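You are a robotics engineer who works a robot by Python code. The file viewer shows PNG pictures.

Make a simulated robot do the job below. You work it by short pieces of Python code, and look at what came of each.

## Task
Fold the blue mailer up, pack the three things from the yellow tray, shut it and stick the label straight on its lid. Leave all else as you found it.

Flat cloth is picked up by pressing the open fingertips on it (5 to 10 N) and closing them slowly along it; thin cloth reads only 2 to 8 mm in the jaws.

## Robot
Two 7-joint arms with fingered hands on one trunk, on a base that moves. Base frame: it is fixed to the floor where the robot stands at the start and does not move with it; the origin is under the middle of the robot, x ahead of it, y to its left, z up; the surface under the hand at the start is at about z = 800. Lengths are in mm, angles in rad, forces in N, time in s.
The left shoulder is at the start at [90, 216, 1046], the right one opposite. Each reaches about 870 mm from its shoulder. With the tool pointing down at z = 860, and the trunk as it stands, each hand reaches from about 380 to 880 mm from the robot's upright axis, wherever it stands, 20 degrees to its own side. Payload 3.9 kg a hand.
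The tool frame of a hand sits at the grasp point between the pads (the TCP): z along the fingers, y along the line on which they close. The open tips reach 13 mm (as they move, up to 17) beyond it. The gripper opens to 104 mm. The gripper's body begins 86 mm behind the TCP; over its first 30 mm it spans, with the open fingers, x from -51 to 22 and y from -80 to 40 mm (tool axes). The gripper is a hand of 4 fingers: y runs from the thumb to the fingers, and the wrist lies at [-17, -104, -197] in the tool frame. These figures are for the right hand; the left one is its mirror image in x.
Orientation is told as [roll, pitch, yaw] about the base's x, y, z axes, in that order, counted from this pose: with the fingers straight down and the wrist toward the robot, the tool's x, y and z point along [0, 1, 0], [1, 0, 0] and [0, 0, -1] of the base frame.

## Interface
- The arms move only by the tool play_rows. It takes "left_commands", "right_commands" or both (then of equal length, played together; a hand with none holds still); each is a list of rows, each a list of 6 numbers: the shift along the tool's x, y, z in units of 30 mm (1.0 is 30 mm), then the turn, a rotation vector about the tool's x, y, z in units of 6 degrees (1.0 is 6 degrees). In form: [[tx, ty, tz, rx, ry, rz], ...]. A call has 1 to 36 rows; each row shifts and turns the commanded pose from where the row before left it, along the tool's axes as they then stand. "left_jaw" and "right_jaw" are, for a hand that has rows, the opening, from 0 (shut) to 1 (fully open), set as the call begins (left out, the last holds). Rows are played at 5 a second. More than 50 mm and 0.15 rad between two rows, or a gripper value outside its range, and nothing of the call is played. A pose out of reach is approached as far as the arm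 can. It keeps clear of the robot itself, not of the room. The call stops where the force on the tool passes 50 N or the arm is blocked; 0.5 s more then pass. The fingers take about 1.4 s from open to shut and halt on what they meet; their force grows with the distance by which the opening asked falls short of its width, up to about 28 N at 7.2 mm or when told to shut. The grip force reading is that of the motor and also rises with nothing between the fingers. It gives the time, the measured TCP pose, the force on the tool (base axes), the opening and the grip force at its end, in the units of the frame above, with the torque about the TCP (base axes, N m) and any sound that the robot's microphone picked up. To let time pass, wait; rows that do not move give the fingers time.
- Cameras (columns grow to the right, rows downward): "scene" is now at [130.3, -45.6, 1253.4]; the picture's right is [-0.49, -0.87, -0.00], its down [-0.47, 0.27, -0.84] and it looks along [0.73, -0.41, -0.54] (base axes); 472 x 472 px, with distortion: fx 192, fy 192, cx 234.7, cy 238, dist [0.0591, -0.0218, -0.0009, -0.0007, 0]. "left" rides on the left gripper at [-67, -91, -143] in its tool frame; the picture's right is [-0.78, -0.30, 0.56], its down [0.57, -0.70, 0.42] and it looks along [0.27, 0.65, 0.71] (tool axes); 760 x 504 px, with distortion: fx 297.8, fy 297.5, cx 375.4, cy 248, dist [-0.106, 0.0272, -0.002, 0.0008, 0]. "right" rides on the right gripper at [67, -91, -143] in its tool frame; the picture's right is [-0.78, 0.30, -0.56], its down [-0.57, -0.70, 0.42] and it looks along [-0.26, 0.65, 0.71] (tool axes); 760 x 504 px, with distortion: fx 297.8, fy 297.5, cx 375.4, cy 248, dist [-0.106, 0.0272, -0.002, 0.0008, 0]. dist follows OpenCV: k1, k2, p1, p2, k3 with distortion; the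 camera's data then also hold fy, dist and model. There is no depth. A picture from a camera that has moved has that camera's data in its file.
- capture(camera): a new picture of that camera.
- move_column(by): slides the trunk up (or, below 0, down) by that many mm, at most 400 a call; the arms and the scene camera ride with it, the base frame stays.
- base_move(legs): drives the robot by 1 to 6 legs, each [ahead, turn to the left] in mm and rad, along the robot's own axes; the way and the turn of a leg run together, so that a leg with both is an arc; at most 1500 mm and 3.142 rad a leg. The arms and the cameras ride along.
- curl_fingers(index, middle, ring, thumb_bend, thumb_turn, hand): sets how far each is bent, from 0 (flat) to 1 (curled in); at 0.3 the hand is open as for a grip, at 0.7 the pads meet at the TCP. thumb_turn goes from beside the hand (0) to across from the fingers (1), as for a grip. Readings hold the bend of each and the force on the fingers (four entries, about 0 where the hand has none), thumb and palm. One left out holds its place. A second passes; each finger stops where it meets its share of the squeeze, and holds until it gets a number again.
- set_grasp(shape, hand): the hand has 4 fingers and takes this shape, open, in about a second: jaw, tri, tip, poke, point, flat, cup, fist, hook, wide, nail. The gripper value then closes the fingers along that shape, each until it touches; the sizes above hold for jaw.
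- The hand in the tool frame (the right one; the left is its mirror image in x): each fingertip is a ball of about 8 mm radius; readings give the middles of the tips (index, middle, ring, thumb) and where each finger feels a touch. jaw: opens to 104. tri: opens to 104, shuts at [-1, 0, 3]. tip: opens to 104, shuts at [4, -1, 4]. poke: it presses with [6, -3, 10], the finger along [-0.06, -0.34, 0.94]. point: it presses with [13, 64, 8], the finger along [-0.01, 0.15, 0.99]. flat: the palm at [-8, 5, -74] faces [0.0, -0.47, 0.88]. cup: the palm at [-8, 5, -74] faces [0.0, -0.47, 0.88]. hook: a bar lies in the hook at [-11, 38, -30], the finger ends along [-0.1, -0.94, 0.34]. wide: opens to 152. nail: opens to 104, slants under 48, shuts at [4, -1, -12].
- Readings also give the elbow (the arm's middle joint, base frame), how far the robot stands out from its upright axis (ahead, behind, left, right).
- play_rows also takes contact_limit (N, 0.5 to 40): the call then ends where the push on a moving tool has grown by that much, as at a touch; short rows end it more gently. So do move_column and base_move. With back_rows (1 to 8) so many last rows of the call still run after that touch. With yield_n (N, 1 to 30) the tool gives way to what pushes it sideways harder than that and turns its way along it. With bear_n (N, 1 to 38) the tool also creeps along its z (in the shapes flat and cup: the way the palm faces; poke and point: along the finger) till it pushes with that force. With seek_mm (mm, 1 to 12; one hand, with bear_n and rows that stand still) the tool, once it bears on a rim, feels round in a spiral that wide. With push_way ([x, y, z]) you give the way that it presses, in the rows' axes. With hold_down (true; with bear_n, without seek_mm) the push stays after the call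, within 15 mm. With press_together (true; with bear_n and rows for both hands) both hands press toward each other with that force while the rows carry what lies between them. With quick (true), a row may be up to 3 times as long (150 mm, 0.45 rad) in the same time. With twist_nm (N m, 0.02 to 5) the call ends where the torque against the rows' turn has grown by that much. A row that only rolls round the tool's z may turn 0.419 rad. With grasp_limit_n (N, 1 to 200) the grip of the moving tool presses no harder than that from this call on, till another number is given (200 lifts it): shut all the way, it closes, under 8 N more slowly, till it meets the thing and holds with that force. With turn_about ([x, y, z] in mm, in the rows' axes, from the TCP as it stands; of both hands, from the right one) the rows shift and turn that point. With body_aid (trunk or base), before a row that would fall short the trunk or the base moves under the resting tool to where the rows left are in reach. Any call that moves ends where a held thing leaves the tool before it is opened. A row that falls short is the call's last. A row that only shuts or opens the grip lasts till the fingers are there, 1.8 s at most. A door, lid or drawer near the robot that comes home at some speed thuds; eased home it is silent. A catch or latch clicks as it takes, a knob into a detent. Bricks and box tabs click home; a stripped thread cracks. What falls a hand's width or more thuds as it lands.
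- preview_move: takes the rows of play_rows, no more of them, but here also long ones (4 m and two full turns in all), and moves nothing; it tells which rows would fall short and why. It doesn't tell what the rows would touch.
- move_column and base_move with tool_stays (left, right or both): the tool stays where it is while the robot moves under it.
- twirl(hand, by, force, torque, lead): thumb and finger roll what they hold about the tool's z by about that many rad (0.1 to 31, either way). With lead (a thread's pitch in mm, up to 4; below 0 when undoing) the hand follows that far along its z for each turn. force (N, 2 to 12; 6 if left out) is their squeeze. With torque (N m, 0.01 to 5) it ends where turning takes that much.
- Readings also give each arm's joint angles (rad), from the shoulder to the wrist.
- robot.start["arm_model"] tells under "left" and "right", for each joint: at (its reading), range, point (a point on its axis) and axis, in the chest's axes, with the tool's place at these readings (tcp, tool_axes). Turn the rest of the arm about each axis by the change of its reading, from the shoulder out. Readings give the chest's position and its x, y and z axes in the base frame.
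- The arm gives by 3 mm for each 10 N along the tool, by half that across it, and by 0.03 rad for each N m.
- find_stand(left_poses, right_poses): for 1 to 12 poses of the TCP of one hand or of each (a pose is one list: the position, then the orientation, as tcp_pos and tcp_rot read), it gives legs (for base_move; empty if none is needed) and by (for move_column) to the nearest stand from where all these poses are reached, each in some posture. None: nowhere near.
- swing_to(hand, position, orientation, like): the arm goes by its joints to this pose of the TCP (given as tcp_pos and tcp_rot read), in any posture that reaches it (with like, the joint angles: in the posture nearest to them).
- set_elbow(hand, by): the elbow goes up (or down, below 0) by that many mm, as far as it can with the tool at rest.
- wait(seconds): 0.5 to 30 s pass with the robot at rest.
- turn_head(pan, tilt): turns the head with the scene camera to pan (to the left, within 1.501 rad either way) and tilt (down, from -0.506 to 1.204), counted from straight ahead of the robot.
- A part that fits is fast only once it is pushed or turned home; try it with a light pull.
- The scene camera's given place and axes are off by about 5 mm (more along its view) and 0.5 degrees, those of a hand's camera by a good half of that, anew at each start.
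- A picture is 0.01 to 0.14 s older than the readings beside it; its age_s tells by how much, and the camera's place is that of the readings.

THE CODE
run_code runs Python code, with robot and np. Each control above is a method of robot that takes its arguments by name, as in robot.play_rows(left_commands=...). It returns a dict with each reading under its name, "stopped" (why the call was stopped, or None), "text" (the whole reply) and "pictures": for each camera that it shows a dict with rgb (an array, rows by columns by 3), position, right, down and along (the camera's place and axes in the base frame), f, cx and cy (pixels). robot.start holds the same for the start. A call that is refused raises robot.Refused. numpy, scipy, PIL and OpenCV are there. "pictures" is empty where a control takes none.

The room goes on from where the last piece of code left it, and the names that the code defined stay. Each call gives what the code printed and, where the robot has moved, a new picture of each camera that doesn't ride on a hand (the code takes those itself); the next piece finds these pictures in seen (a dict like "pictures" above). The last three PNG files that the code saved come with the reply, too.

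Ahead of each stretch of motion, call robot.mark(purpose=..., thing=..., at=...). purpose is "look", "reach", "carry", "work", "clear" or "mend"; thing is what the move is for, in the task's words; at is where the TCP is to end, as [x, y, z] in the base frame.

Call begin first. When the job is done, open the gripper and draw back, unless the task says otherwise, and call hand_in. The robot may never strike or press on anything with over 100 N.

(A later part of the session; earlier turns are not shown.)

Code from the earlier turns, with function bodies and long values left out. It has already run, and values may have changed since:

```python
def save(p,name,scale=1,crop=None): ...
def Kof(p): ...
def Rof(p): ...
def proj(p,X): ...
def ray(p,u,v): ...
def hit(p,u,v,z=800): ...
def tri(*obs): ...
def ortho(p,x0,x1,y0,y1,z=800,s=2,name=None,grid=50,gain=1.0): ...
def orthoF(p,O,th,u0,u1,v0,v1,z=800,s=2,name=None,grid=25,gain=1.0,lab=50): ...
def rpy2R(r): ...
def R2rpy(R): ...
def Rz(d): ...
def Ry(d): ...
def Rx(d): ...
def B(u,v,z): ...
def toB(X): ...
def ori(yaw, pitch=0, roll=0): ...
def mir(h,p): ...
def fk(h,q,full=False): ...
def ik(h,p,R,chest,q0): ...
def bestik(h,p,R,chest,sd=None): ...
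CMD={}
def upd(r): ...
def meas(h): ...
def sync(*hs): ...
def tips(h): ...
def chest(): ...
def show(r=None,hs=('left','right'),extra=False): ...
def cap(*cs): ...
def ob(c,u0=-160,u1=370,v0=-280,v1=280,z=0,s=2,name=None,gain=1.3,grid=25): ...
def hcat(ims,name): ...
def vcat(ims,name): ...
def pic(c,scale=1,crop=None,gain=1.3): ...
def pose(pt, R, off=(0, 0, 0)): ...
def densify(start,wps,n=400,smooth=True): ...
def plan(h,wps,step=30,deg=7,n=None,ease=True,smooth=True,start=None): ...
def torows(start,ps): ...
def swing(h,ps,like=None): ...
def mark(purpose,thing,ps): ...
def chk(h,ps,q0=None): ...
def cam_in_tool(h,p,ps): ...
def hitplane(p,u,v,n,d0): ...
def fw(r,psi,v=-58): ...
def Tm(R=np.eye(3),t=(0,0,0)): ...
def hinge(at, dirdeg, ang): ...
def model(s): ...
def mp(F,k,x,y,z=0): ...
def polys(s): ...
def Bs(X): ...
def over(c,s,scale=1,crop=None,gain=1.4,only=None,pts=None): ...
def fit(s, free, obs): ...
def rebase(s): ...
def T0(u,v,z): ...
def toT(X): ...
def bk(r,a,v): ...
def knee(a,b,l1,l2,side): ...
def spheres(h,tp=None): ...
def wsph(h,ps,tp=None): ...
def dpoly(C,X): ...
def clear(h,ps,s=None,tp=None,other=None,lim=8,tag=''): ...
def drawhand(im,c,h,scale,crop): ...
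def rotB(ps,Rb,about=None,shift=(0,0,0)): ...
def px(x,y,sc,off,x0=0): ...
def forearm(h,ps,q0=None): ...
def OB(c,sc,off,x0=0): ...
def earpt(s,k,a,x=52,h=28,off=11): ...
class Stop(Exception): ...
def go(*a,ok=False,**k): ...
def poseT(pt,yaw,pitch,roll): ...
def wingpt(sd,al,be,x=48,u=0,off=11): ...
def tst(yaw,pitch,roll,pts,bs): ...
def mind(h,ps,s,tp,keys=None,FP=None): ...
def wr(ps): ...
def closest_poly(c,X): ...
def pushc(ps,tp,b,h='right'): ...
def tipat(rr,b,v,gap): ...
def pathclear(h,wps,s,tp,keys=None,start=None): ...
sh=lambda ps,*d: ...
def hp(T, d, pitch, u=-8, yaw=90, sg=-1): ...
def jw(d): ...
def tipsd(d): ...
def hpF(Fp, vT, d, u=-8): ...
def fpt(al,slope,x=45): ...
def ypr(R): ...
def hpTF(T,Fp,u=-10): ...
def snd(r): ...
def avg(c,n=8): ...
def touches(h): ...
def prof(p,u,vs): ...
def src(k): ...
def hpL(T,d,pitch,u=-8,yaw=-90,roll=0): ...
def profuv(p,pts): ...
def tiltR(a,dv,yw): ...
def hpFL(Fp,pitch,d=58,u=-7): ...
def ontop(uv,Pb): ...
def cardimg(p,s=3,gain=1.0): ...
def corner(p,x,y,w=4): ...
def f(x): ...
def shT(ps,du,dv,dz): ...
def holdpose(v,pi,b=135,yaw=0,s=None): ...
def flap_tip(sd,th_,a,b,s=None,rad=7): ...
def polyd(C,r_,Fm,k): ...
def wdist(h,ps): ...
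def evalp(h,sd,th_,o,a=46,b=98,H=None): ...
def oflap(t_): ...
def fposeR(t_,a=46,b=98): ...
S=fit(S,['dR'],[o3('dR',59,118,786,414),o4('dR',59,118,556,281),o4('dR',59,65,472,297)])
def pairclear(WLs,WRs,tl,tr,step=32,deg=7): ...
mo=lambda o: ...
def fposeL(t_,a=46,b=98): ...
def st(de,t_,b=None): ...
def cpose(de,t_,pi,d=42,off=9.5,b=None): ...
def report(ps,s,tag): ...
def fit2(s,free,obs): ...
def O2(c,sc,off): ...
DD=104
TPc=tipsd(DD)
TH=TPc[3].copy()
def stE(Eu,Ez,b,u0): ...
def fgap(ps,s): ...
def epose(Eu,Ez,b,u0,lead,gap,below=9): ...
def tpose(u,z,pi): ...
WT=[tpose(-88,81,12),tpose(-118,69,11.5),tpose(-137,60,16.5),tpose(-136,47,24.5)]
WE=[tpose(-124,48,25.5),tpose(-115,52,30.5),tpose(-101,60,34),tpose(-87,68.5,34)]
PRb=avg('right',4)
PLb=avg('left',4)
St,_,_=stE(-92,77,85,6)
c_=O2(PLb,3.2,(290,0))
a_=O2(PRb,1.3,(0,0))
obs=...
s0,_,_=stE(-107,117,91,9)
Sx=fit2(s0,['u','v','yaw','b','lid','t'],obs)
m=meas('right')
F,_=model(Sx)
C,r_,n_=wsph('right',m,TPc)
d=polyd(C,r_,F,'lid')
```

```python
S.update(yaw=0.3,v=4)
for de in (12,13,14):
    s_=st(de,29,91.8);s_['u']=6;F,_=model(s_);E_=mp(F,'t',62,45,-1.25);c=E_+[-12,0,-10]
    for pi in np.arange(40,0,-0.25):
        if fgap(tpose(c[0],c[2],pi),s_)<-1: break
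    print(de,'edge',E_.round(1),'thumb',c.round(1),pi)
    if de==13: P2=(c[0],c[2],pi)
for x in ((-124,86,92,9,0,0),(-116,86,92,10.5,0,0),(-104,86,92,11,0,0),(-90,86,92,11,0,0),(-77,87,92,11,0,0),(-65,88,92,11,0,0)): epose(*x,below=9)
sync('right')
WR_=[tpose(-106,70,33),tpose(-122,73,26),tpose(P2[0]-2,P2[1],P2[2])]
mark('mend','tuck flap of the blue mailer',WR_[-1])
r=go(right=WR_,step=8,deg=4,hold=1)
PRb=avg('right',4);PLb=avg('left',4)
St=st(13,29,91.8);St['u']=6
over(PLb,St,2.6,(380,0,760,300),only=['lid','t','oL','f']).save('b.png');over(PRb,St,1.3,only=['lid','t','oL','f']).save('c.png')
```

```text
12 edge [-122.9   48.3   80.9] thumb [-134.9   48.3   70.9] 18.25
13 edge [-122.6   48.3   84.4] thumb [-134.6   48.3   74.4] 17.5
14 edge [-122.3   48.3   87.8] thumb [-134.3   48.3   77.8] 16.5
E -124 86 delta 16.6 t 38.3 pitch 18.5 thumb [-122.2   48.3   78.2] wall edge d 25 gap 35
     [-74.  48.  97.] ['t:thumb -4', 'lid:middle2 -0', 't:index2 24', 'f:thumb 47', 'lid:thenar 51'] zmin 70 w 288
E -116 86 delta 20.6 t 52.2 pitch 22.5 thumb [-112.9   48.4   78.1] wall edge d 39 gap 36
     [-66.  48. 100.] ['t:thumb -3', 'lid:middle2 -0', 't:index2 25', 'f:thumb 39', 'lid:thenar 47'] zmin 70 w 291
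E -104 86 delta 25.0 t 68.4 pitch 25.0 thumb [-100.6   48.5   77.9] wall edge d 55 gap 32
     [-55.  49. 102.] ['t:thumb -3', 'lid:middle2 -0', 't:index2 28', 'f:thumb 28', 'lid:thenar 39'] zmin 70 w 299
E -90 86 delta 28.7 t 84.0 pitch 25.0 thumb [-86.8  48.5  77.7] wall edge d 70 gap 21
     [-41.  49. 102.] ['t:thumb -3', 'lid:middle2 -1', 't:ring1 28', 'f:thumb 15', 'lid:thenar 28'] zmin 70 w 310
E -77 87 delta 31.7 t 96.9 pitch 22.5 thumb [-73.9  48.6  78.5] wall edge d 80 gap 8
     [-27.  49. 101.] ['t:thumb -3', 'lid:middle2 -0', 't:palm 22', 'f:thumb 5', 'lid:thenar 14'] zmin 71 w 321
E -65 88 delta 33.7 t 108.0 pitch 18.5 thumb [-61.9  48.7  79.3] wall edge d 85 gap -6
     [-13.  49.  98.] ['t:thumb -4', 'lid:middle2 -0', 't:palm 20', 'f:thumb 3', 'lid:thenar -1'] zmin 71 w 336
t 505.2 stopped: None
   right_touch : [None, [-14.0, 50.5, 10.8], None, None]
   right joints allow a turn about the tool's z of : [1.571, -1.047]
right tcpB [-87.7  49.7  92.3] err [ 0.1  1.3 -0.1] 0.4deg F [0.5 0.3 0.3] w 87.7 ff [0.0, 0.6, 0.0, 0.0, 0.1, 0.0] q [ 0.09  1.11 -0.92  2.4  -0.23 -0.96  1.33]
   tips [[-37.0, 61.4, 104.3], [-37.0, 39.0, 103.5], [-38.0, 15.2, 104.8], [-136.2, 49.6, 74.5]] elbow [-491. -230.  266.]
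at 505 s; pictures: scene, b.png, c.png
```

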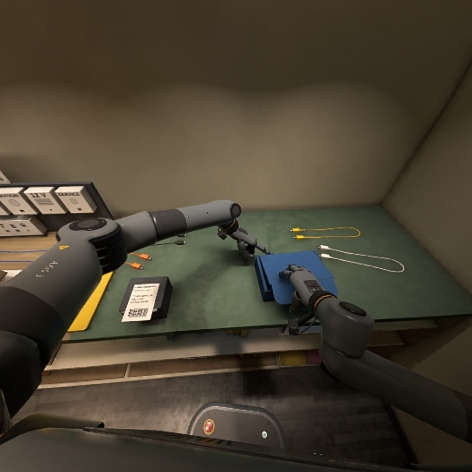

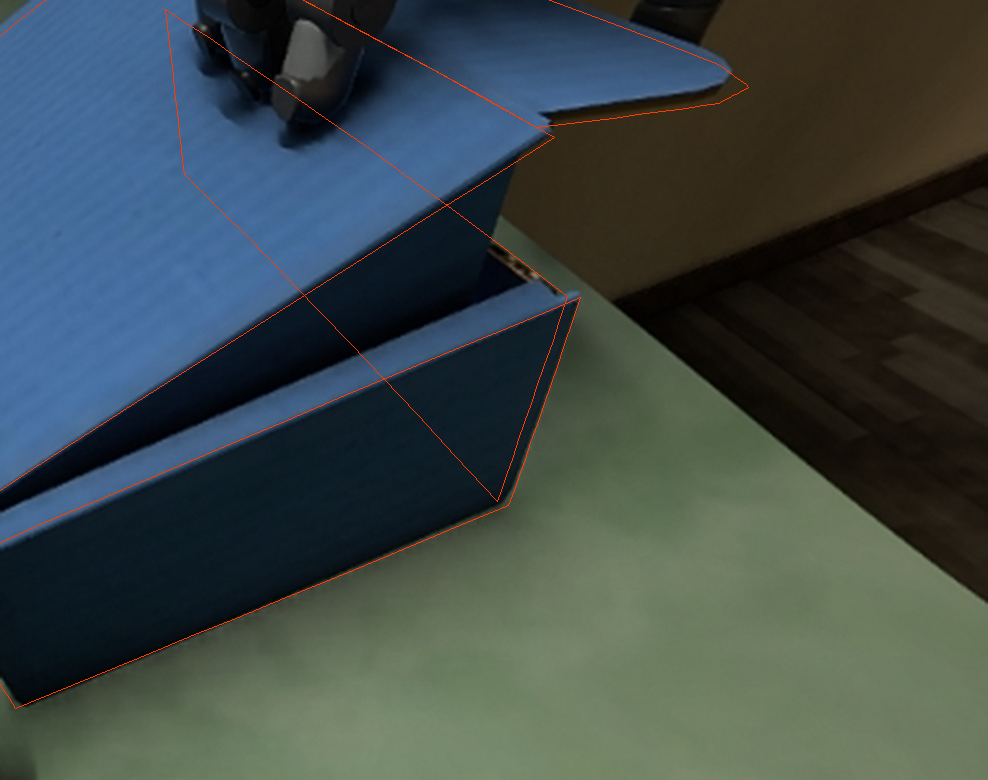

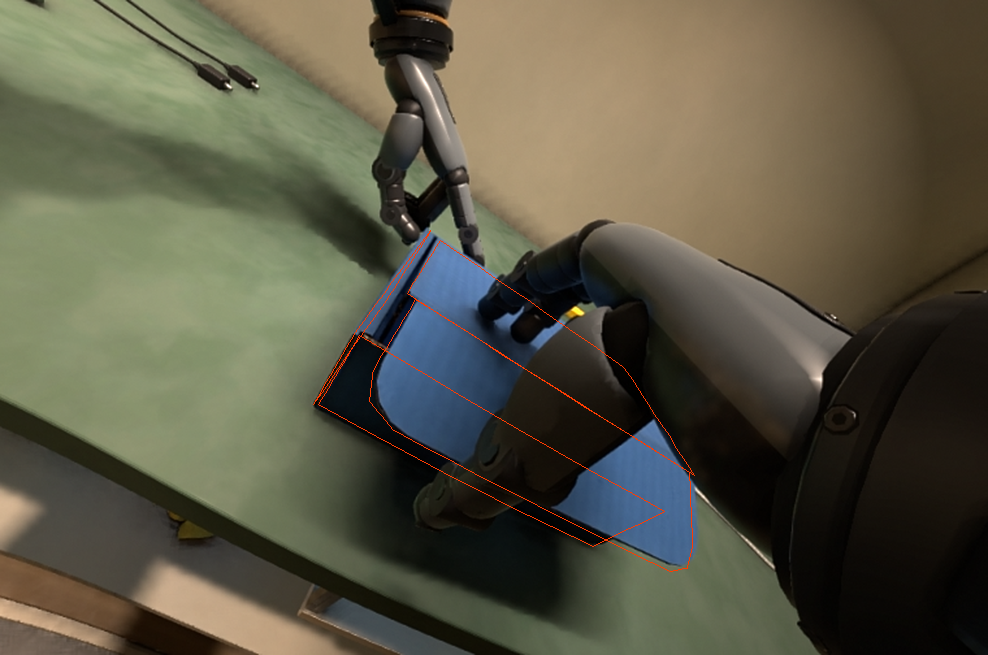

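```python
mark('work','tuck flap of the blue mailer',tpose(-59,80,19))
r=go(right=[tpose(-120,75.5,15)],step=4,deg=3,hold=1,ease=False);show(None,('left',))
m=meas('right');t_=r['right_touch'][3];print(t_, toB(m[0]+m[1]@np.array(t_)) if t_ else None)
```

```text
t 506.9 stopped: None
   left_touch : [[-23.3, 102.0, -31.8], None, None, None]
   right_touch : [[10.5, 47.0, 10.2], [-15.1, 54.1, 12.3], [-33.3, 45.7, 6.0], [1.0, -44.6, -4.1]]
   right joints allow a turn about the tool's z of : [1.571, -1.047]
right tcpB [-70.7  50.6  91.5] err [-0.3  2.3  0.1] 0.5deg F [-4.4  0.3  2.2] w 90.7 ff [1.3, 1.7, 0.7, 0.1, 6.6, 0.0] q [ 0.17  1.09 -0.92  2.37 -0.11 -0.99  1.29]
   tips [[-21.8, 61.8, 100.2], [-18.3, 39.8, 100.3], [-23.0, 16.5, 101.4], [-122.1, 50.7, 75.0]] elbow [-464. -226.  261.]
left tcpB [ 88.8 156.8  31.8] err [-1.   0.3 -0.7] 0.2deg F [ 3.2  0.4 -0.3] w 63.6 ff [2.9, 0.0, 0.0, 0.1, 0.0, 0.0] q [ 1.2   0.58 -1.32  1.16  1.93 -0.97 -0.61]
   tips [[90.6, 51.7, 59.0], [108.7, 168.7, 66.1], [125.7, 173.4, 67.2], [87.8, 130.4, 48.8]] elbow [-92. 478. 344.]
[1.0, -44.6, -4.1] [-114.8   51.4   84. ]
at 507 s; pictures: scene
```

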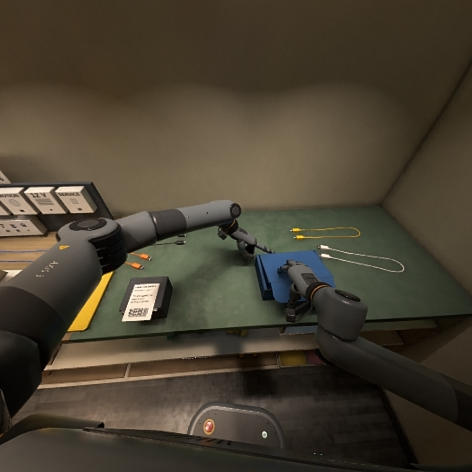

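```python
WE=[tpose(-117,77,20.5),tpose(-110,78,24),tpose(-98,78.5,26.5),tpose(-84,79.5,26.5),tpose(-71,80.5,24)]
r=go(right=WE,step=4.5,deg=2.2,hold=1,ease=False);show(None,('left',))
m=meas('right');t_=r['right_touch'][3];print(t_, toB(m[0]+m[1]@np.array(t_)) if t_ else None)
PRb=avg('right',4);PLb=avg('left',4)
St,_,_=stE(-77,88,92,11)
over(PLb,St,2.6,(380,0,760,300),only=['lid','t','oL','f']).save('b.png');over(PRb,St,1.3,only=['lid','t','oL','f'],gain=2.0).save('c.png')
```

```text
t 508.7 stopped: stopped in row 7 (right hand): the held thing left the tool; the commanded pose is now the measured one
   left_touch : [[-23.0, 98.6, -26.6], None, None, None]
   right_touch : [None, None, None, [0.6, -45.0, -13.8]]
   right joints allow a turn about the tool's z of : [1.745, -4.538]
   stopped in row 7 (right hand) : the held thing left the tool; the commanded pose is now the measured one
right tcpB [-62.9  49.5  99.8] err [0. 0. 0.] 0.0deg F [-1.3  0.   0.3] w 86.7 ff [0.0, 0.1, 0.0, 0.1, 1.6, 0.0] q [ 0.08  1.06 -0.9   2.32 -0.37 -0.88  1.38]
   tips [[-15.1, 61.6, 117.5], [-14.5, 38.9, 116.2], [-14.3, 15.9, 118.0], [-111.2, 50.1, 76.1]] elbow [-487. -222.  252.]
Traceback (most recent call last):
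  File "code235", line 2, in <module>
    r=go(right=WE,step=4.5,deg=2.2,hold=1,ease=False);show(None,('left',))
  File "code70", line 8, in go
    raise Stop(r['stopped'])
Stop: stopped in row 7 (right hand): the held thing left the tool; the commanded pose is now the measured one
at 509 s; pictures: scene
```

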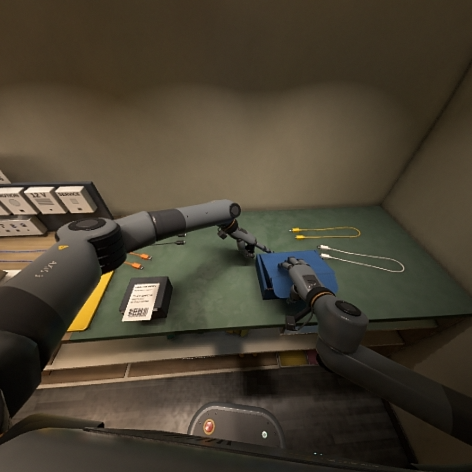

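```python
sync('left','right')
m=meas('right');print(toB(m[0]+m[1]@np.array([0.6,-45,-13.8])),ypr(m[1]))
for x in ((-114,96,92,10.5,0,0),(-103,96,92,11,0,0),(-90,96,92,11,0,0),(-77,95,92,11,0,0),(-65,93,92,11,0,0)): epose(*x,below=x[1]+1-79)
```

```text
[-109.6   49.2   94. ] (np.float64(-0.1), np.float64(24.2), np.float64(4.0))
E -114 96 delta 24.0 t 53.3 pitch 26.0 thumb [-110.8   48.4   79.1] wall edge d 44 gap 43
     [-65.  48. 104.] ['t:thumb -2', 'lid:middle2 -0', 't:index2 20', 'f:thumb 37', 'lid:thenar 50'] zmin 71 w 290
E -103 96 delta 28.2 t 68.0 pitch 29.0 thumb [-99.5  48.5  79. ] wall edge d 60 gap 38
     [-55.  49. 106.] ['t:thumb -1', 'lid:middle2 -0', 't:index2 22', 'f:thumb 27', 'lid:thenar 45'] zmin 71 w 298
E -90 96 delta 32.0 t 82.5 pitch 29.5 thumb [-86.7  48.5  78.8] wall edge d 76 gap 28
     [-43.  49. 107.] ['t:thumb -1', 'lid:middle2 -0', 't:index1 22', 'f:thumb 15', 'lid:thenar 36'] zmin 71 w 307
E -77 95 delta 34.5 t 95.7 pitch 26.5 thumb [-73.8  48.6  78.6] wall edge d 86 gap 13
     [-28.  49. 104.] ['t:thumb -2', 'lid:middle2 -0', 't:palm 18', 'f:thumb 5', 'lid:thenar 22'] zmin 71 w 318
E -65 93 delta 35.7 t 107.3 pitch 21.0 thumb [-61.9  48.7  78.4] wall edge d 90 gap -3
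     [-14.  49.  99.] ['t:thumb -3', 'lid:middle2 -0', 't:palm 14', 'f:thumb 2', 'lid:thenar 4'] zmin 70 w 333
at 509 s; pictures: none, as the robot has not moved
```

```python
def runall(wps,**k):
    ps=plan('right',wps,k.pop('step',4.5),k.pop('deg',2.2),ease=False)
    for tr in range(4):
        r=go(right=ps,raw=True,ok=True,quiet=True,**k)
        if not r['stopped']: break
        print(r['stopped']);sync('left','right')
        if 'left the tool' not in r['stopped']: break
        i=int(np.argmin([np.linalg.norm(p[0]-CMD['right'][0]) for p in ps]));ps=ps[min(i+1,len(ps)-1):]
    show(r);m=meas('right');t_=r.get('right_touch',[None]*4)[3];print('thumb touch',t_, toB(m[0]+m[1]@np.array(t_)) if t_ else None,'pitch',ypr(m[1])[1])
    return r
r=runall([tpose(-103,77.5,25),tpose(-91,79,28.5),tpose(-78,80,28.5),tpose(-67,80.5,26)],hold=1)
PRb=avg('right',4);PLb=avg('left',4)
St,_,_=stE(-77,95,92,11)
over(PLb,St,2.6,(380,0,760,300),only=['lid','t','oL','f']).save('b.png');over(PRb,St,1.3,only=['lid','t','oL','f'],gain=2.0).save('c.png')
```

```text
t 511.4 stopped: None
   left_touch : [[-22.3, 93.1, -19.5], None, None, None]
   right_touch : [None, None, None, [0.8, -41.7, -15.4]]
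   right joints allow a turn about the tool's z of : [1.745, -4.712]
left tcpB [ 91.7 154.6  35.7] err [ 1.2 -0.7  2.2] 0.6deg F [ 4.  -0.1  1.3] w 53.4 ff [4.4, 0.0, 0.0, 0.1, 0.0, 0.0] q [ 1.19  0.58 -1.32  1.16  1.93 -0.96 -0.59]
   tips [[92.4, 59.7, 53.4], [111.5, 167.3, 69.8], [128.3, 172.4, 70.9], [91.4, 128.3, 53.0]] elbow [-95. 480. 346.]
right tcpB [-21.5  47.2 106.5] err [-0.2 -1.1  1. ] 0.3deg F [-2.7  0.3  0.4] w 88.6 ff [0.0, 0.1, 0.0, 0.1, 3.3, 0.1] q [ 0.17  1.   -0.89  2.23 -0.32 -0.85  1.35]
   tips [[26.8, 60.3, 126.1], [26.4, 36.8, 124.4], [26.7, 13.9, 126.1], [-67.2, 47.4, 81.4]] elbow [-462. -213.  242.]
thumb touch [0.8, -41.7, -15.4] [-65.8  46.8 102.1] pitch 26.0
at 512 s; pictures: scene, b.png, c.png
```

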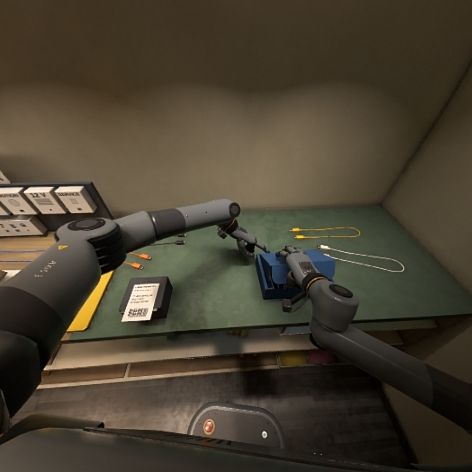

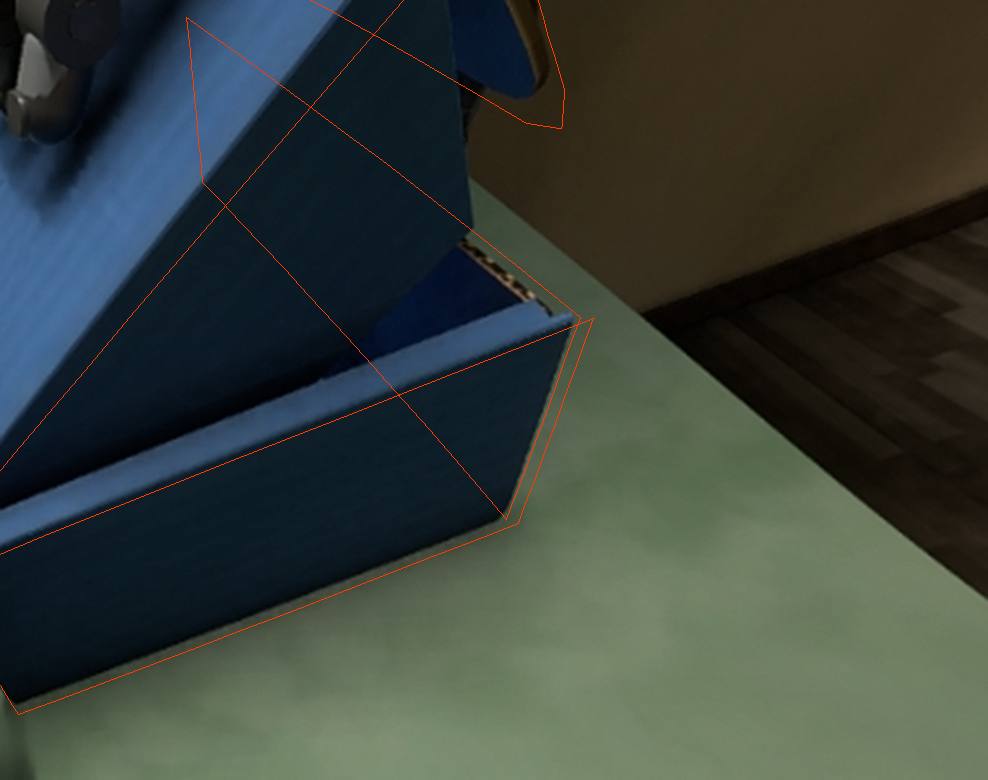

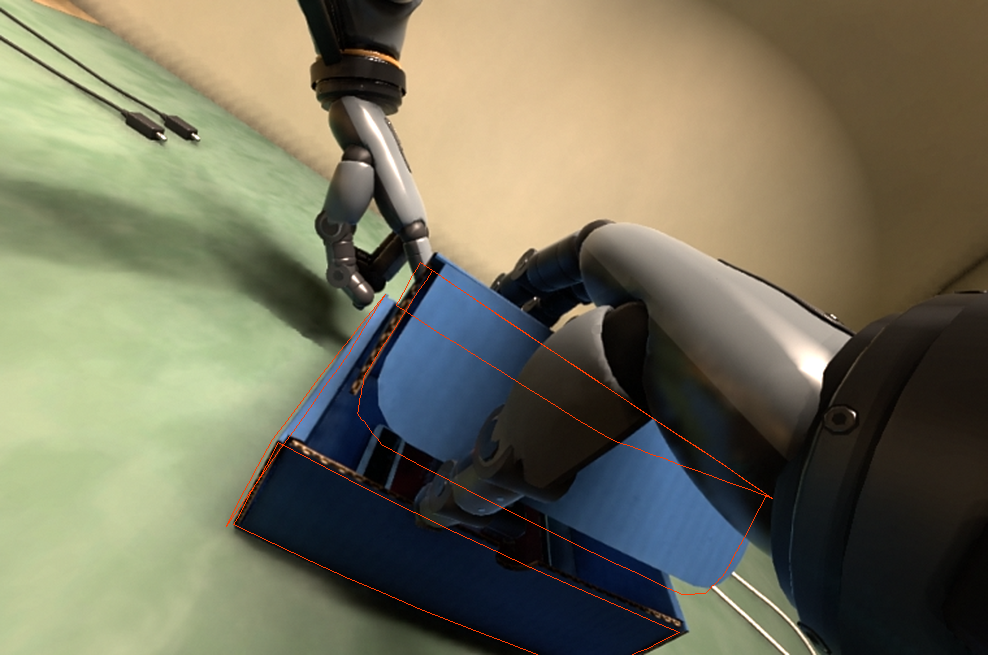

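```python
def fpitch(u,z,de,u0=14,gap=-2.5,b=92):
    s_=st(de,100,b);s_['u']=u0
    for pi in np.arange(35,-25,-0.25):
        C,r_,n_=wsph('right',tpose(u,z,pi),TPc);m_=np.isin(n_,['index2','middle2','ring2']);F,_=model(s_)
        if polyd(C,r_,F,'lid')[m_].min()<gap: break
    return pi
seq=[(-60,80.5,34),(-56,80.5,30),(-55,80.5,26),(-56,80.5,22.5)]
WI=[]
for u_,z_,de in seq:
    pi=fpitch(u_,z_,de);print(u_,de,pi);WI.append(tpose(u_,z_,pi))
r=runall(WI,hold=1,step=3,deg=1.8)
PRb=avg('right',4);PLb=avg('left',4)
St=st(22.5,105,92);St['u']=14
over(PLb,St,2.6,(380,0,760,300),only=['lid','t','oL','f'],gain=2.0).save('b.png');over(PRb,St,1.3,only=['lid','t','oL','f'],gain=2.0).save('c.png')
pic(PRb,2.6,(180,200,560,504),2.4).save('a.png')
```

```text
-60 34 16.25
-56 30 11.75
-55 26 9.0
-56 22.5 7.5
t 514.5 stopped: None
   left_touch : [[-22.3, 93.5, -21.0], None, None, None]
   right_touch : [[11.6, 47.0, 8.8], [-13.4, 51.2, 10.5], None, [0.0, -46.1, 4.1]]
   right joints allow a turn about the tool's z of : [1.222, -4.189]
left tcpB [ 91.7 155.1  36. ] err [ 1.2 -0.1  2.5] 0.9deg F [ 4.4 -1.   1.9] w 54.9 ff [5.3, 0.0, 0.0, 0.0, 0.0, 0.0] q [ 1.19  0.58 -1.32  1.16  1.94 -0.95 -0.59]
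   tips [[93.6, 57.6, 54.4], [111.3, 168.0, 70.1], [128.2, 173.1, 71.2], [91.5, 128.9, 53.4]] elbow [-95. 479. 345.]
right tcpB [-3.3 48.8 94.1] err [1.4 0.4 4.3] 1.4deg F [-2.2 -0.2  4.7] w 87.2 ff [0.7, 4.3, 0.1, 0.0, 2.6, 0.0] q [ 0.46  1.   -0.96  2.19  0.23 -1.05  1.17]
   tips [[47.0, 60.4, 98.9], [48.7, 38.0, 97.3], [48.4, 14.9, 99.7], [-54.3, 48.5, 83.6]] elbow [-393. -220.  266.]
thumb touch [0.0, -46.1, 4.1] [-48.3  48.7  83. ] pitch 8.8
at 515 s; pictures: scene, b.png, c.png, a.png
```

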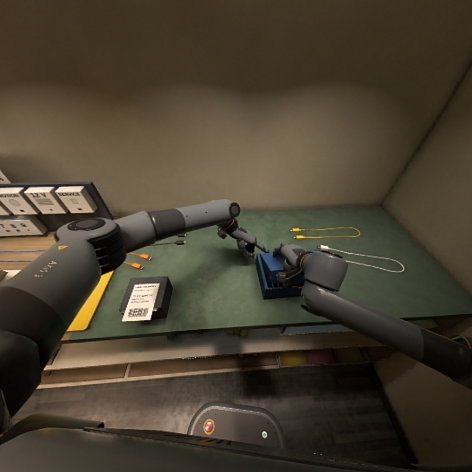

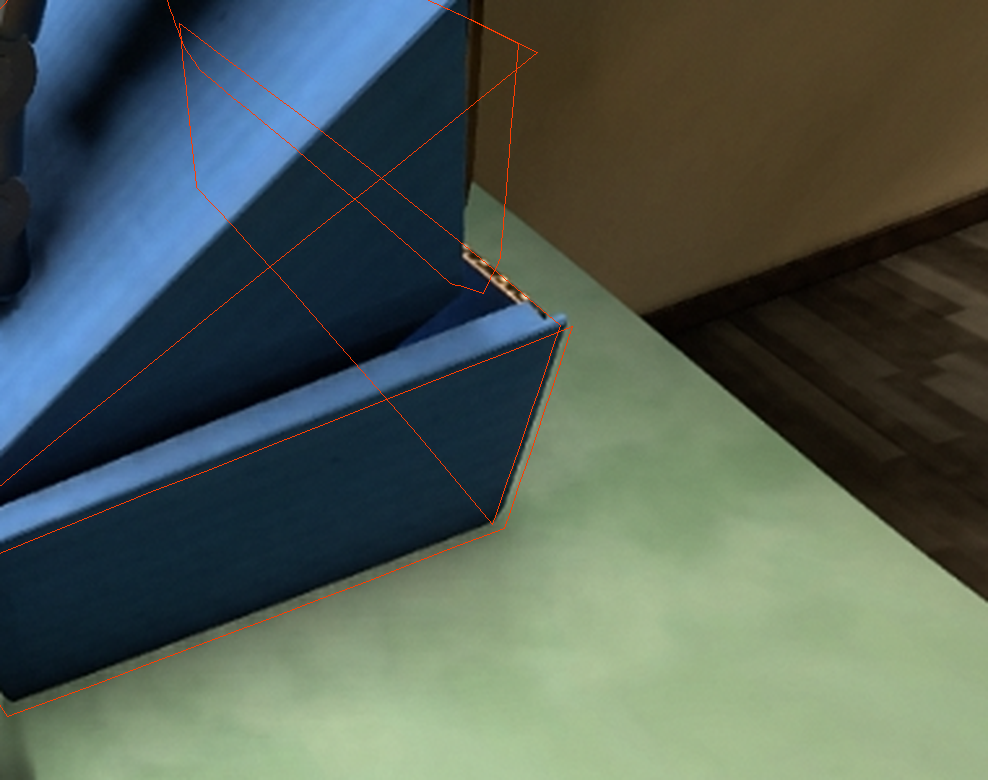

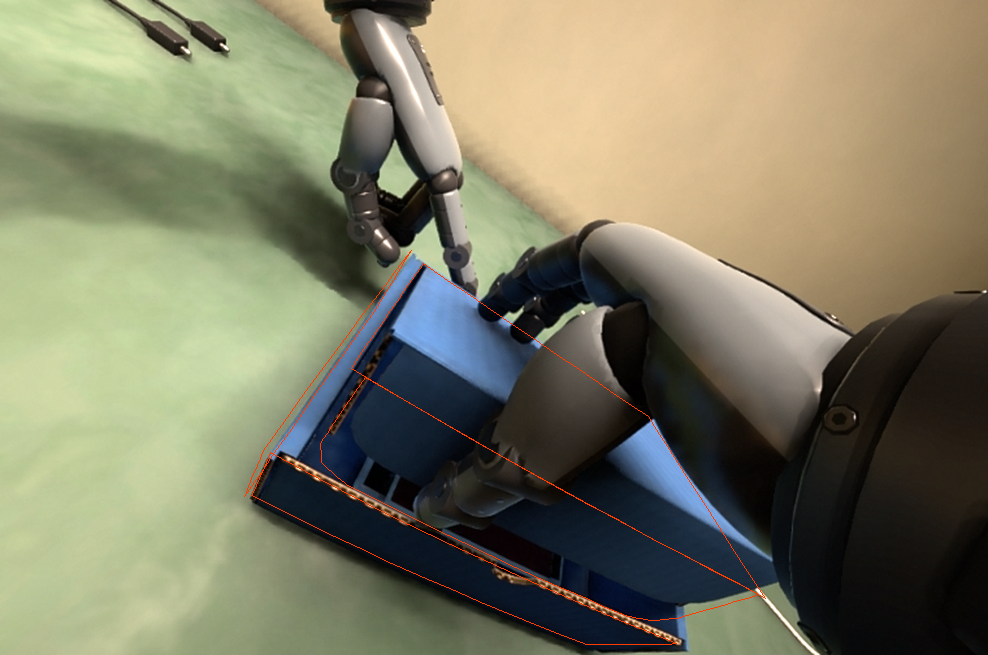

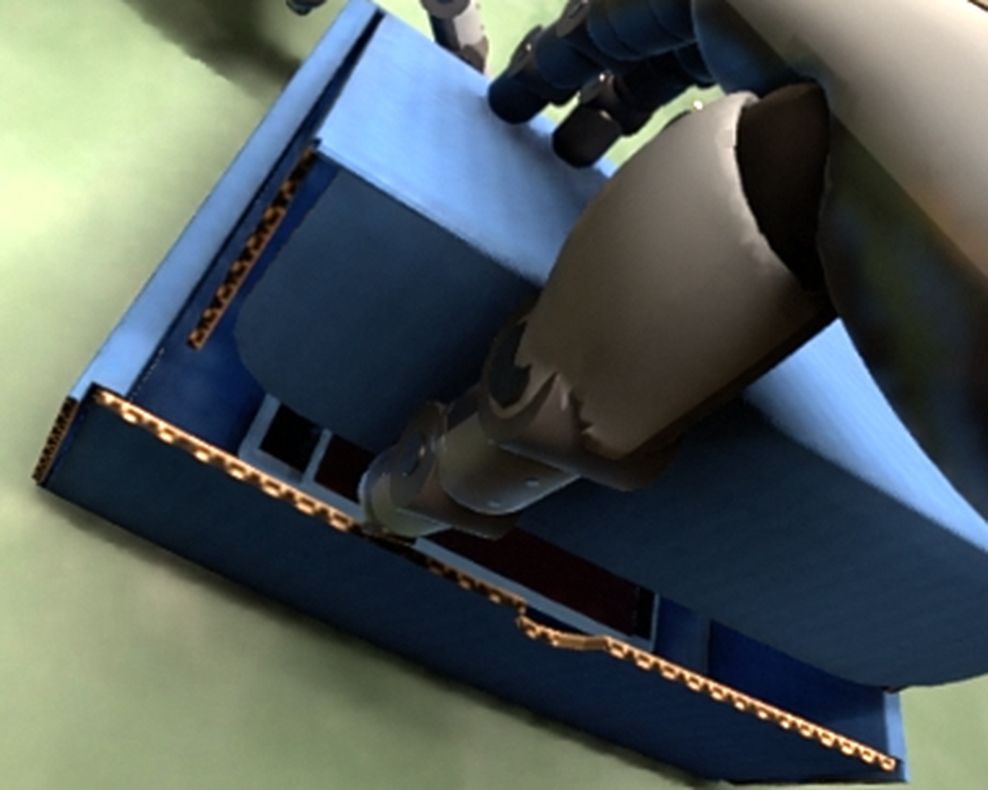

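```python
r=runall([tpose(-58,75.5,6.5)],hold=2,step=2,deg=1)
PRb=avg('right',4);PLb=avg('left',4)
over(PLb,St,2.6,(380,0,760,300),only=['lid','t','oL','f'],gain=2.0).save('b.png')
pic(PRb,2.6,(180,200,560,504),2.4).save('a.png')
```

```text
t 516.2 stopped: None
   left_mean force : [3.37, 0.1, -1.01]
   left_touch : [[-23.0, 99.8, -30.4], None, None, None]
   right_mean force : [-3.87, 1.13, 9.06]
   right_touch : [None, [-15.0, 54.0, 12.1], None, [0.5, -45.9, 4.2]]
   right joints allow a turn about the tool's z of : [1.222, -4.014]
left tcpB [ 90.  156.8  33. ] err [-0.6  1.6 -0.5] 0.4deg F [ 2.8 -0.5 -0.1] w 62.1 ff [3.6, 0.0, 0.0, 0.0, 0.1, 0.0] q [ 1.19  0.58 -1.32  1.16  1.93 -0.96 -0.59]
   tips [[94.0, 53.3, 59.6], [109.8, 169.3, 67.2], [126.6, 174.3, 68.3], [89.6, 130.5, 50.2]] elbow [-98. 479. 346.]
right tcpB [-5.5 48.9 90.7] err [1.1 0.6 6.8] 1.6deg F [-3.9  1.   8.9] w 88.0 ff [0.2, 10.2, 0.0, 0.0, 4.0, 0.1] q [ 0.46  1.   -0.96  2.18  0.24 -1.05  1.16]
   tips [[46.5, 62.3, 94.6], [47.8, 38.7, 93.3], [46.9, 15.6, 96.0], [-57.4, 48.7, 80.5]] elbow [-391. -219.  268.]
thumb touch [0.5, -45.9, 4.2] [-50.4  49.4  80.1] pitch 8.1
at 516 s; pictures: scene, b.png, a.png
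```

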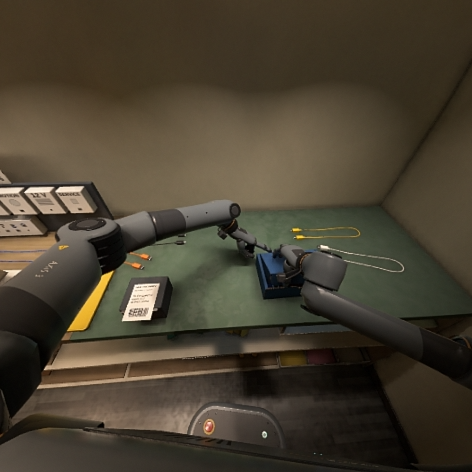

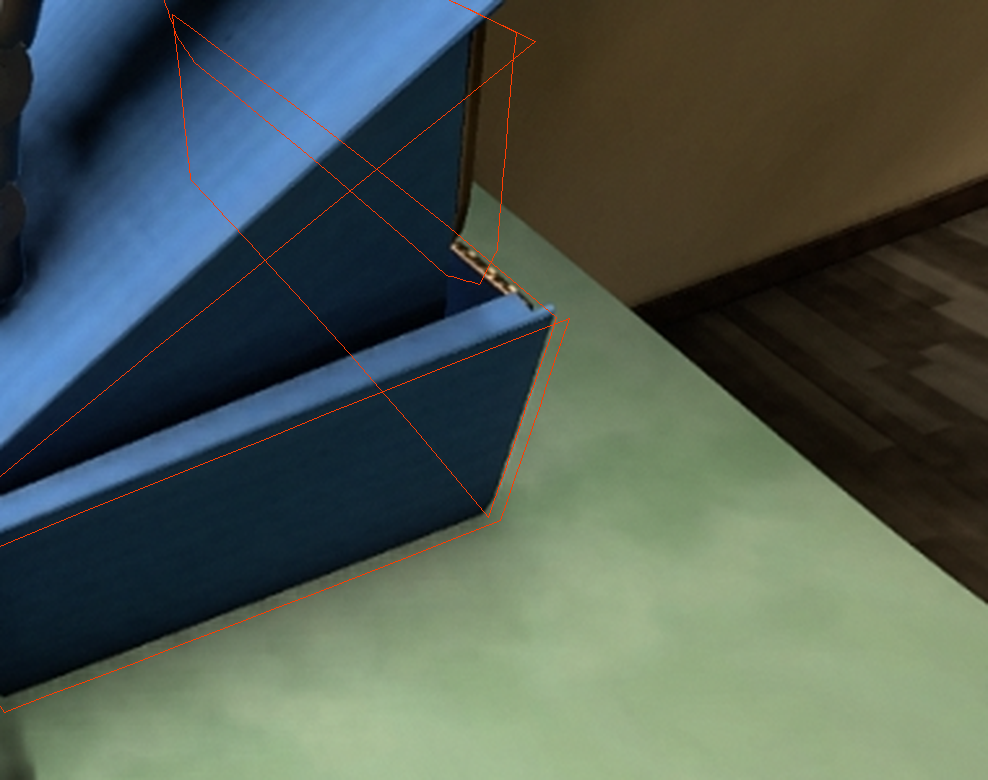

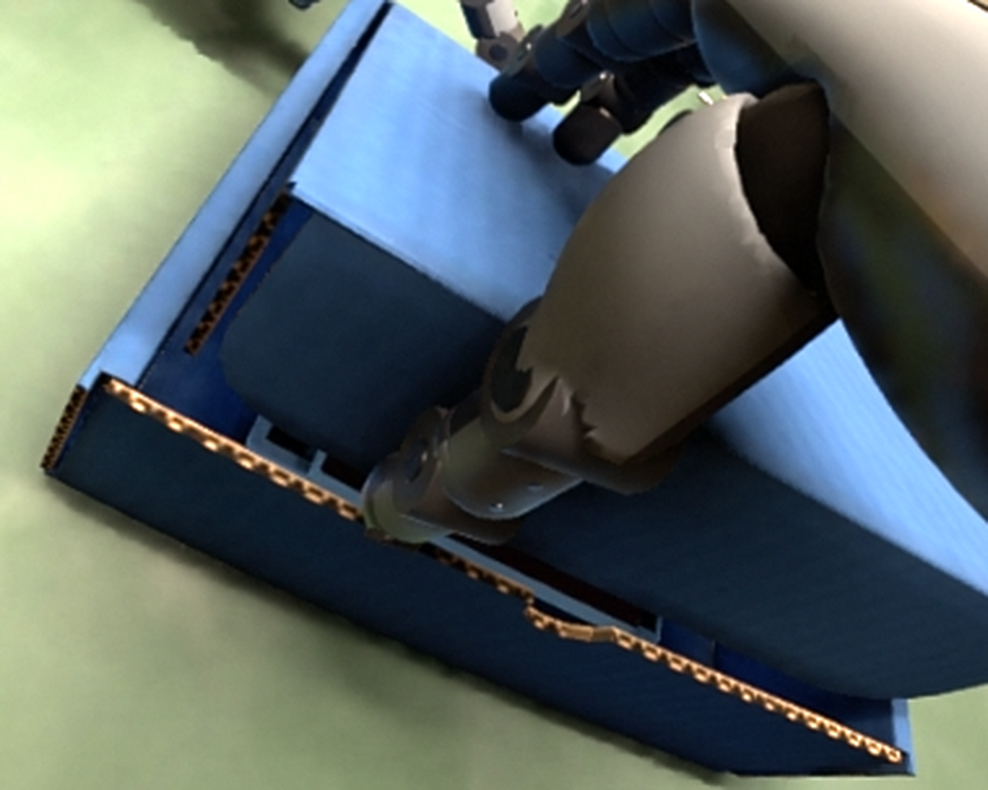

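```python
a_=O2(PRb,2.6,(180,200));c_=O2(PLb,2.6,(380,0))
obs=[a_('oL',(70,75.5,-0.5),79,386),a_('oL',(-2,75.5,-0.5),42,469),a_('oR',(70,-75.5,-0.5),914,774),a_('lid',(143.5,102,-2.5),288,186),a_('lid',(0,102,-2.5),392,5),a_('t',(0,97,-2.5),312,207),a_('t',(62,79,-2.5),281,425),a_('t',(62,-79,-2.5),897,699),a_('f',(67.5,110,-1.25),103,377),a_('f',(67.5,-110,-1.25),899,757),
 c_('oL',(70,75.5,-0.5),556,310),c_('oL',(-2,75.5,-0.5),487,513),c_('oL',(-2,-75.5,-0.5),3,694),c_('lid',(143.5,102,0),503,5)]
s0=st(26,108,92);s0['u']=16;Sx=fit2(s0,['u','v','yaw','b','lid','t','f'],obs)
F,_=model(Sx)
for v_ in (-79,79): print('edge outer',mp(F,'t',62,v_,-2.5).round(1),'wall inner top',mp(F,'f',67.5,-v_,0).round(1))
C,r_,n_=wsph('right',meas('right'),TPc);d=polyd(C,r_,F,'lid');print([(n_[i],round(d[i],1)) for i in np.argsort(d)[:5]])
over(PRb,Sx,2.6,(180,200,560,504),only=['lid','t','oL','f'],gain=2.4).save('a.png');over(PLb,Sx,2.6,(380,0,760,300),only=['lid','t','oL','f'],gain=2.0).save('b.png')
```

```text
{'u': 22.1, 'v': -4.5, 'yaw': 2.6, 'b': 95.7, 'lid': 59.2, 't': 107.7, 'f': 228.4} delta 25.1 res [  21.2   -2.2   13.6    1.4    7.1  -18.7   19.3    5.6    5.2   -0.7   16.2   13.1    5.5   11.1  -22.1   -5.1  210.2   88.9 -290.4 -145.7  -13.    -7.5
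   -8.5   -4.    -4.4    4.2   -6.1   -6.4]
edge outer [-47.9 -86.8  67.4] wall inner top [ -3.  -84.7 -50.5]
edge outer [-55.1  71.1  67.4] wall inner top [-10.1  73.1 -50.5]
[('thenar', np.float64(-10.5)), ('thenar', np.float64(-5.6)), ('thumb', np.float64(-5.6)), ('middle2', np.float64(-4.3)), ('ring2', np.float64(-2.7))]
at 516 s; pictures: a.png, b.png
```

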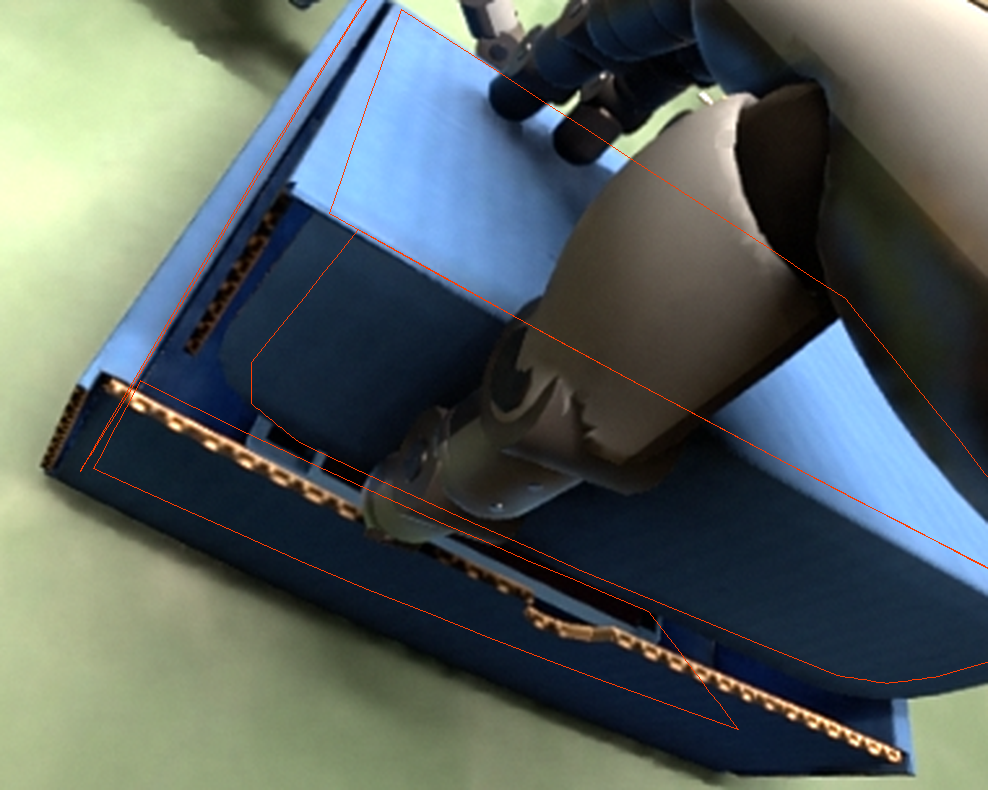

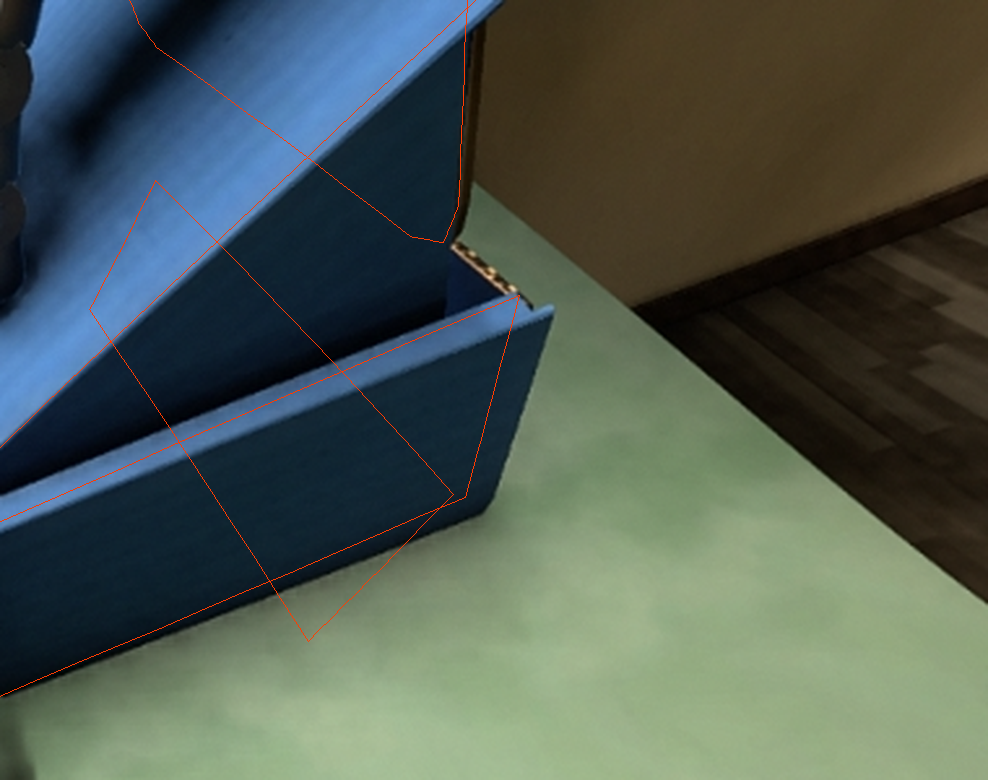

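```python
obs[8]=a_('f',(67.5,-110,-1.25),103,377);obs[9]=a_('f',(67.5,110,-1.25),899,757)
Sx=fit2(s0,['u','v','yaw','b','lid','t','f'],obs)
F,_=model(Sx)
for v_ in (-79,79): print('edge outer',mp(F,'t',62,v_,-2.5).round(1),'wall inner top',mp(F,'f',67.5,-v_,0).round(1))
C,r_,n_=wsph('right',meas('right'),TPc);d=polyd(C,r_,F,'lid');print([(n_[i],round(d[i],1)) for i in np.argsort(d)[:5]])
over(PRb,Sx,2.6,(180,200,560,504),only=['lid','t','oL','f'],gain=2.4).save('a.png');over(PLb,Sx,2.6,(380,0,760,300),only=['lid','t','oL','f'],gain=2.0).save('b.png')
```

```text
{'u': 13.8, 'v': -0.6, 'yaw': 0.4, 'b': 92.4, 'lid': 61.8, 't': 110.1, 'f': 91.7} delta 25.8 res [  3.6  -2.5   0.2   1.9   3.4   0.    6.8  -6.2   3.8  -1.7   3.2   2.   -4.2   2.2 -26.8  -0.1   3.2   1.4   2.1   0.5   1.5  -3.5   1.7   0.5   0.4   3.6
   3.8  -6.9]
edge outer [-52.8 -80.1  69. ] wall inner top [-57.1 -80.1  67.5]
edge outer [-53.9  77.9  69. ] wall inner top [-58.2  77.9  67.5]
[('thenar', np.float64(-12.5)), ('thenar', np.float64(-5.4)), ('thumb', np.float64(-5.4)), ('middle2', np.float64(-4.0)), ('index2', np.float64(-2.6))]
at 516 s; pictures: a.png, b.png
```

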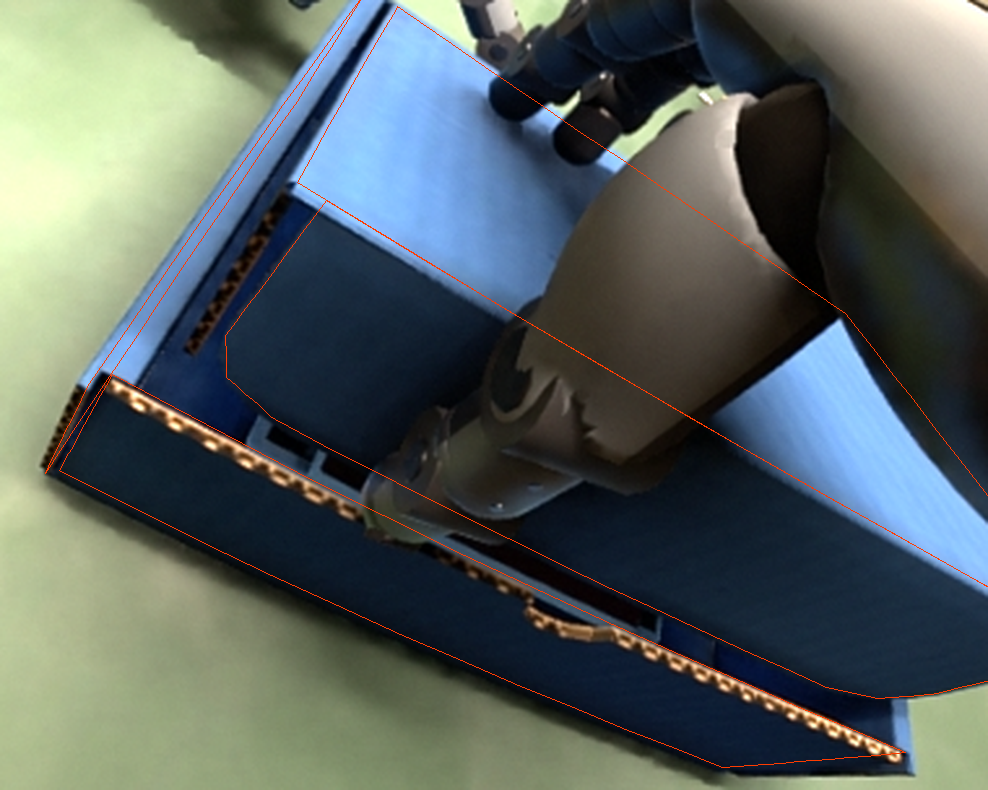

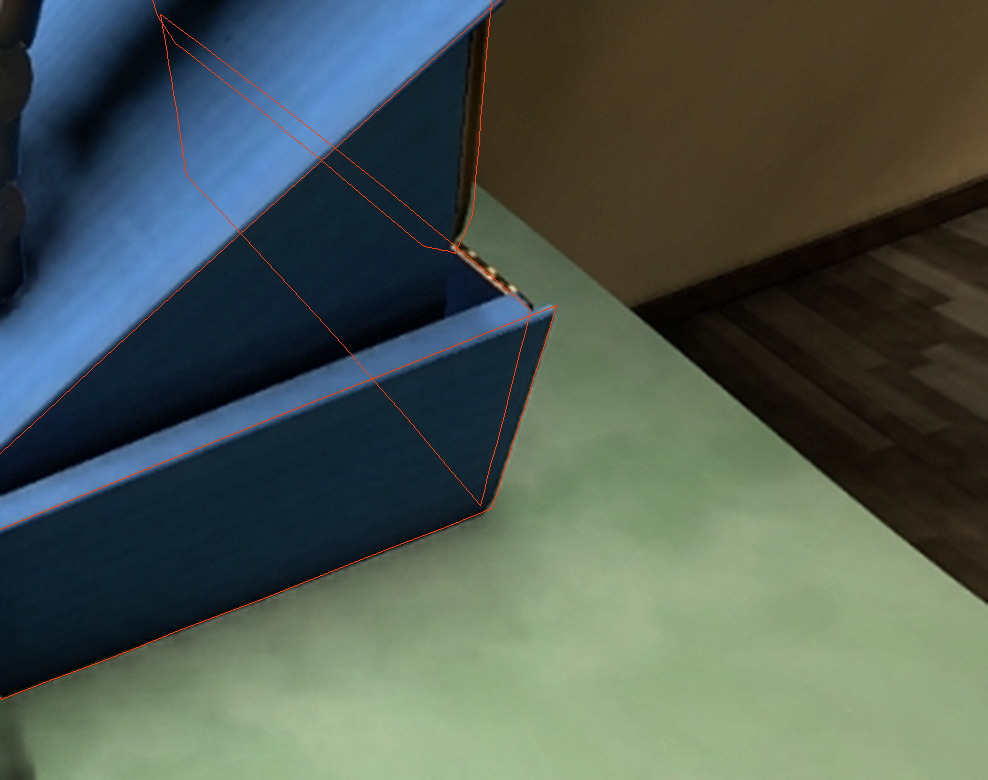

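```python
r=go(right=[sh(CMD['right'],-6,0,-1.5)],n=2,hold=4,right_jaw=0.77,ok=True);show(None,('left',))
if r['stopped']: sync('left','right')
PRb=avg('right',4);PLb=avg('left',4)
over(PLb,Sx,2.6,(380,0,760,300),only=['lid','t','oL','f'],gain=2.0).save('b.png')
pic(PRb,2.6,(180,200,560,504),2.4).save('a.png')
```

```text
t 517.8 stopped: None
   left_mean force : [3.76, -0.72, 0.31]
   left_touch : [[-22.4, 96.7, -24.5], None, None, None]
   right_mean force : [-0.2, -0.56, 7.2]
   right_touch : [[11.3, 47.9, 9.0], [-14.5, 54.8, 11.2], [-35.9, 48.7, 6.9], [0.2, -43.9, 3.6]]
   right joints allow a turn about the tool's z of : [1.222, -4.189]
right tcpB [-8.8 49.9 88.5] err [3.8 1.6 6.1] 1.5deg F [ 0.  -0.1  7. ] w 87.5 ff [2.8, 4.3, 3.2, 0.0, 4.4, 0.1] q [ 0.45  1.   -0.96  2.19  0.23 -1.05  1.16]
   tips [[42.2, 61.3, 92.3], [45.9, 40.0, 91.3], [40.6, 16.2, 93.5], [-58.9, 50.0, 79.3]] elbow [-396. -220.  267.]
left tcpB [ 90.6 156.1  33.1] err [-0.   0.9 -0.4] 0.3deg F [ 2.6  0.8 -0.3] w 57.8 ff [2.9, 0.0, 0.1, 0.1, 0.0, 0.1] q [ 1.19  0.58 -1.32  1.16  1.93 -0.96 -0.6 ]
   tips [[92.1, 56.2, 54.4], [110.4, 168.6, 67.3], [127.2, 173.6, 68.4], [90.1, 129.8, 50.3]] elbow [-98. 479. 346.]
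at 518 s; pictures: scene, b.png, a.png
```

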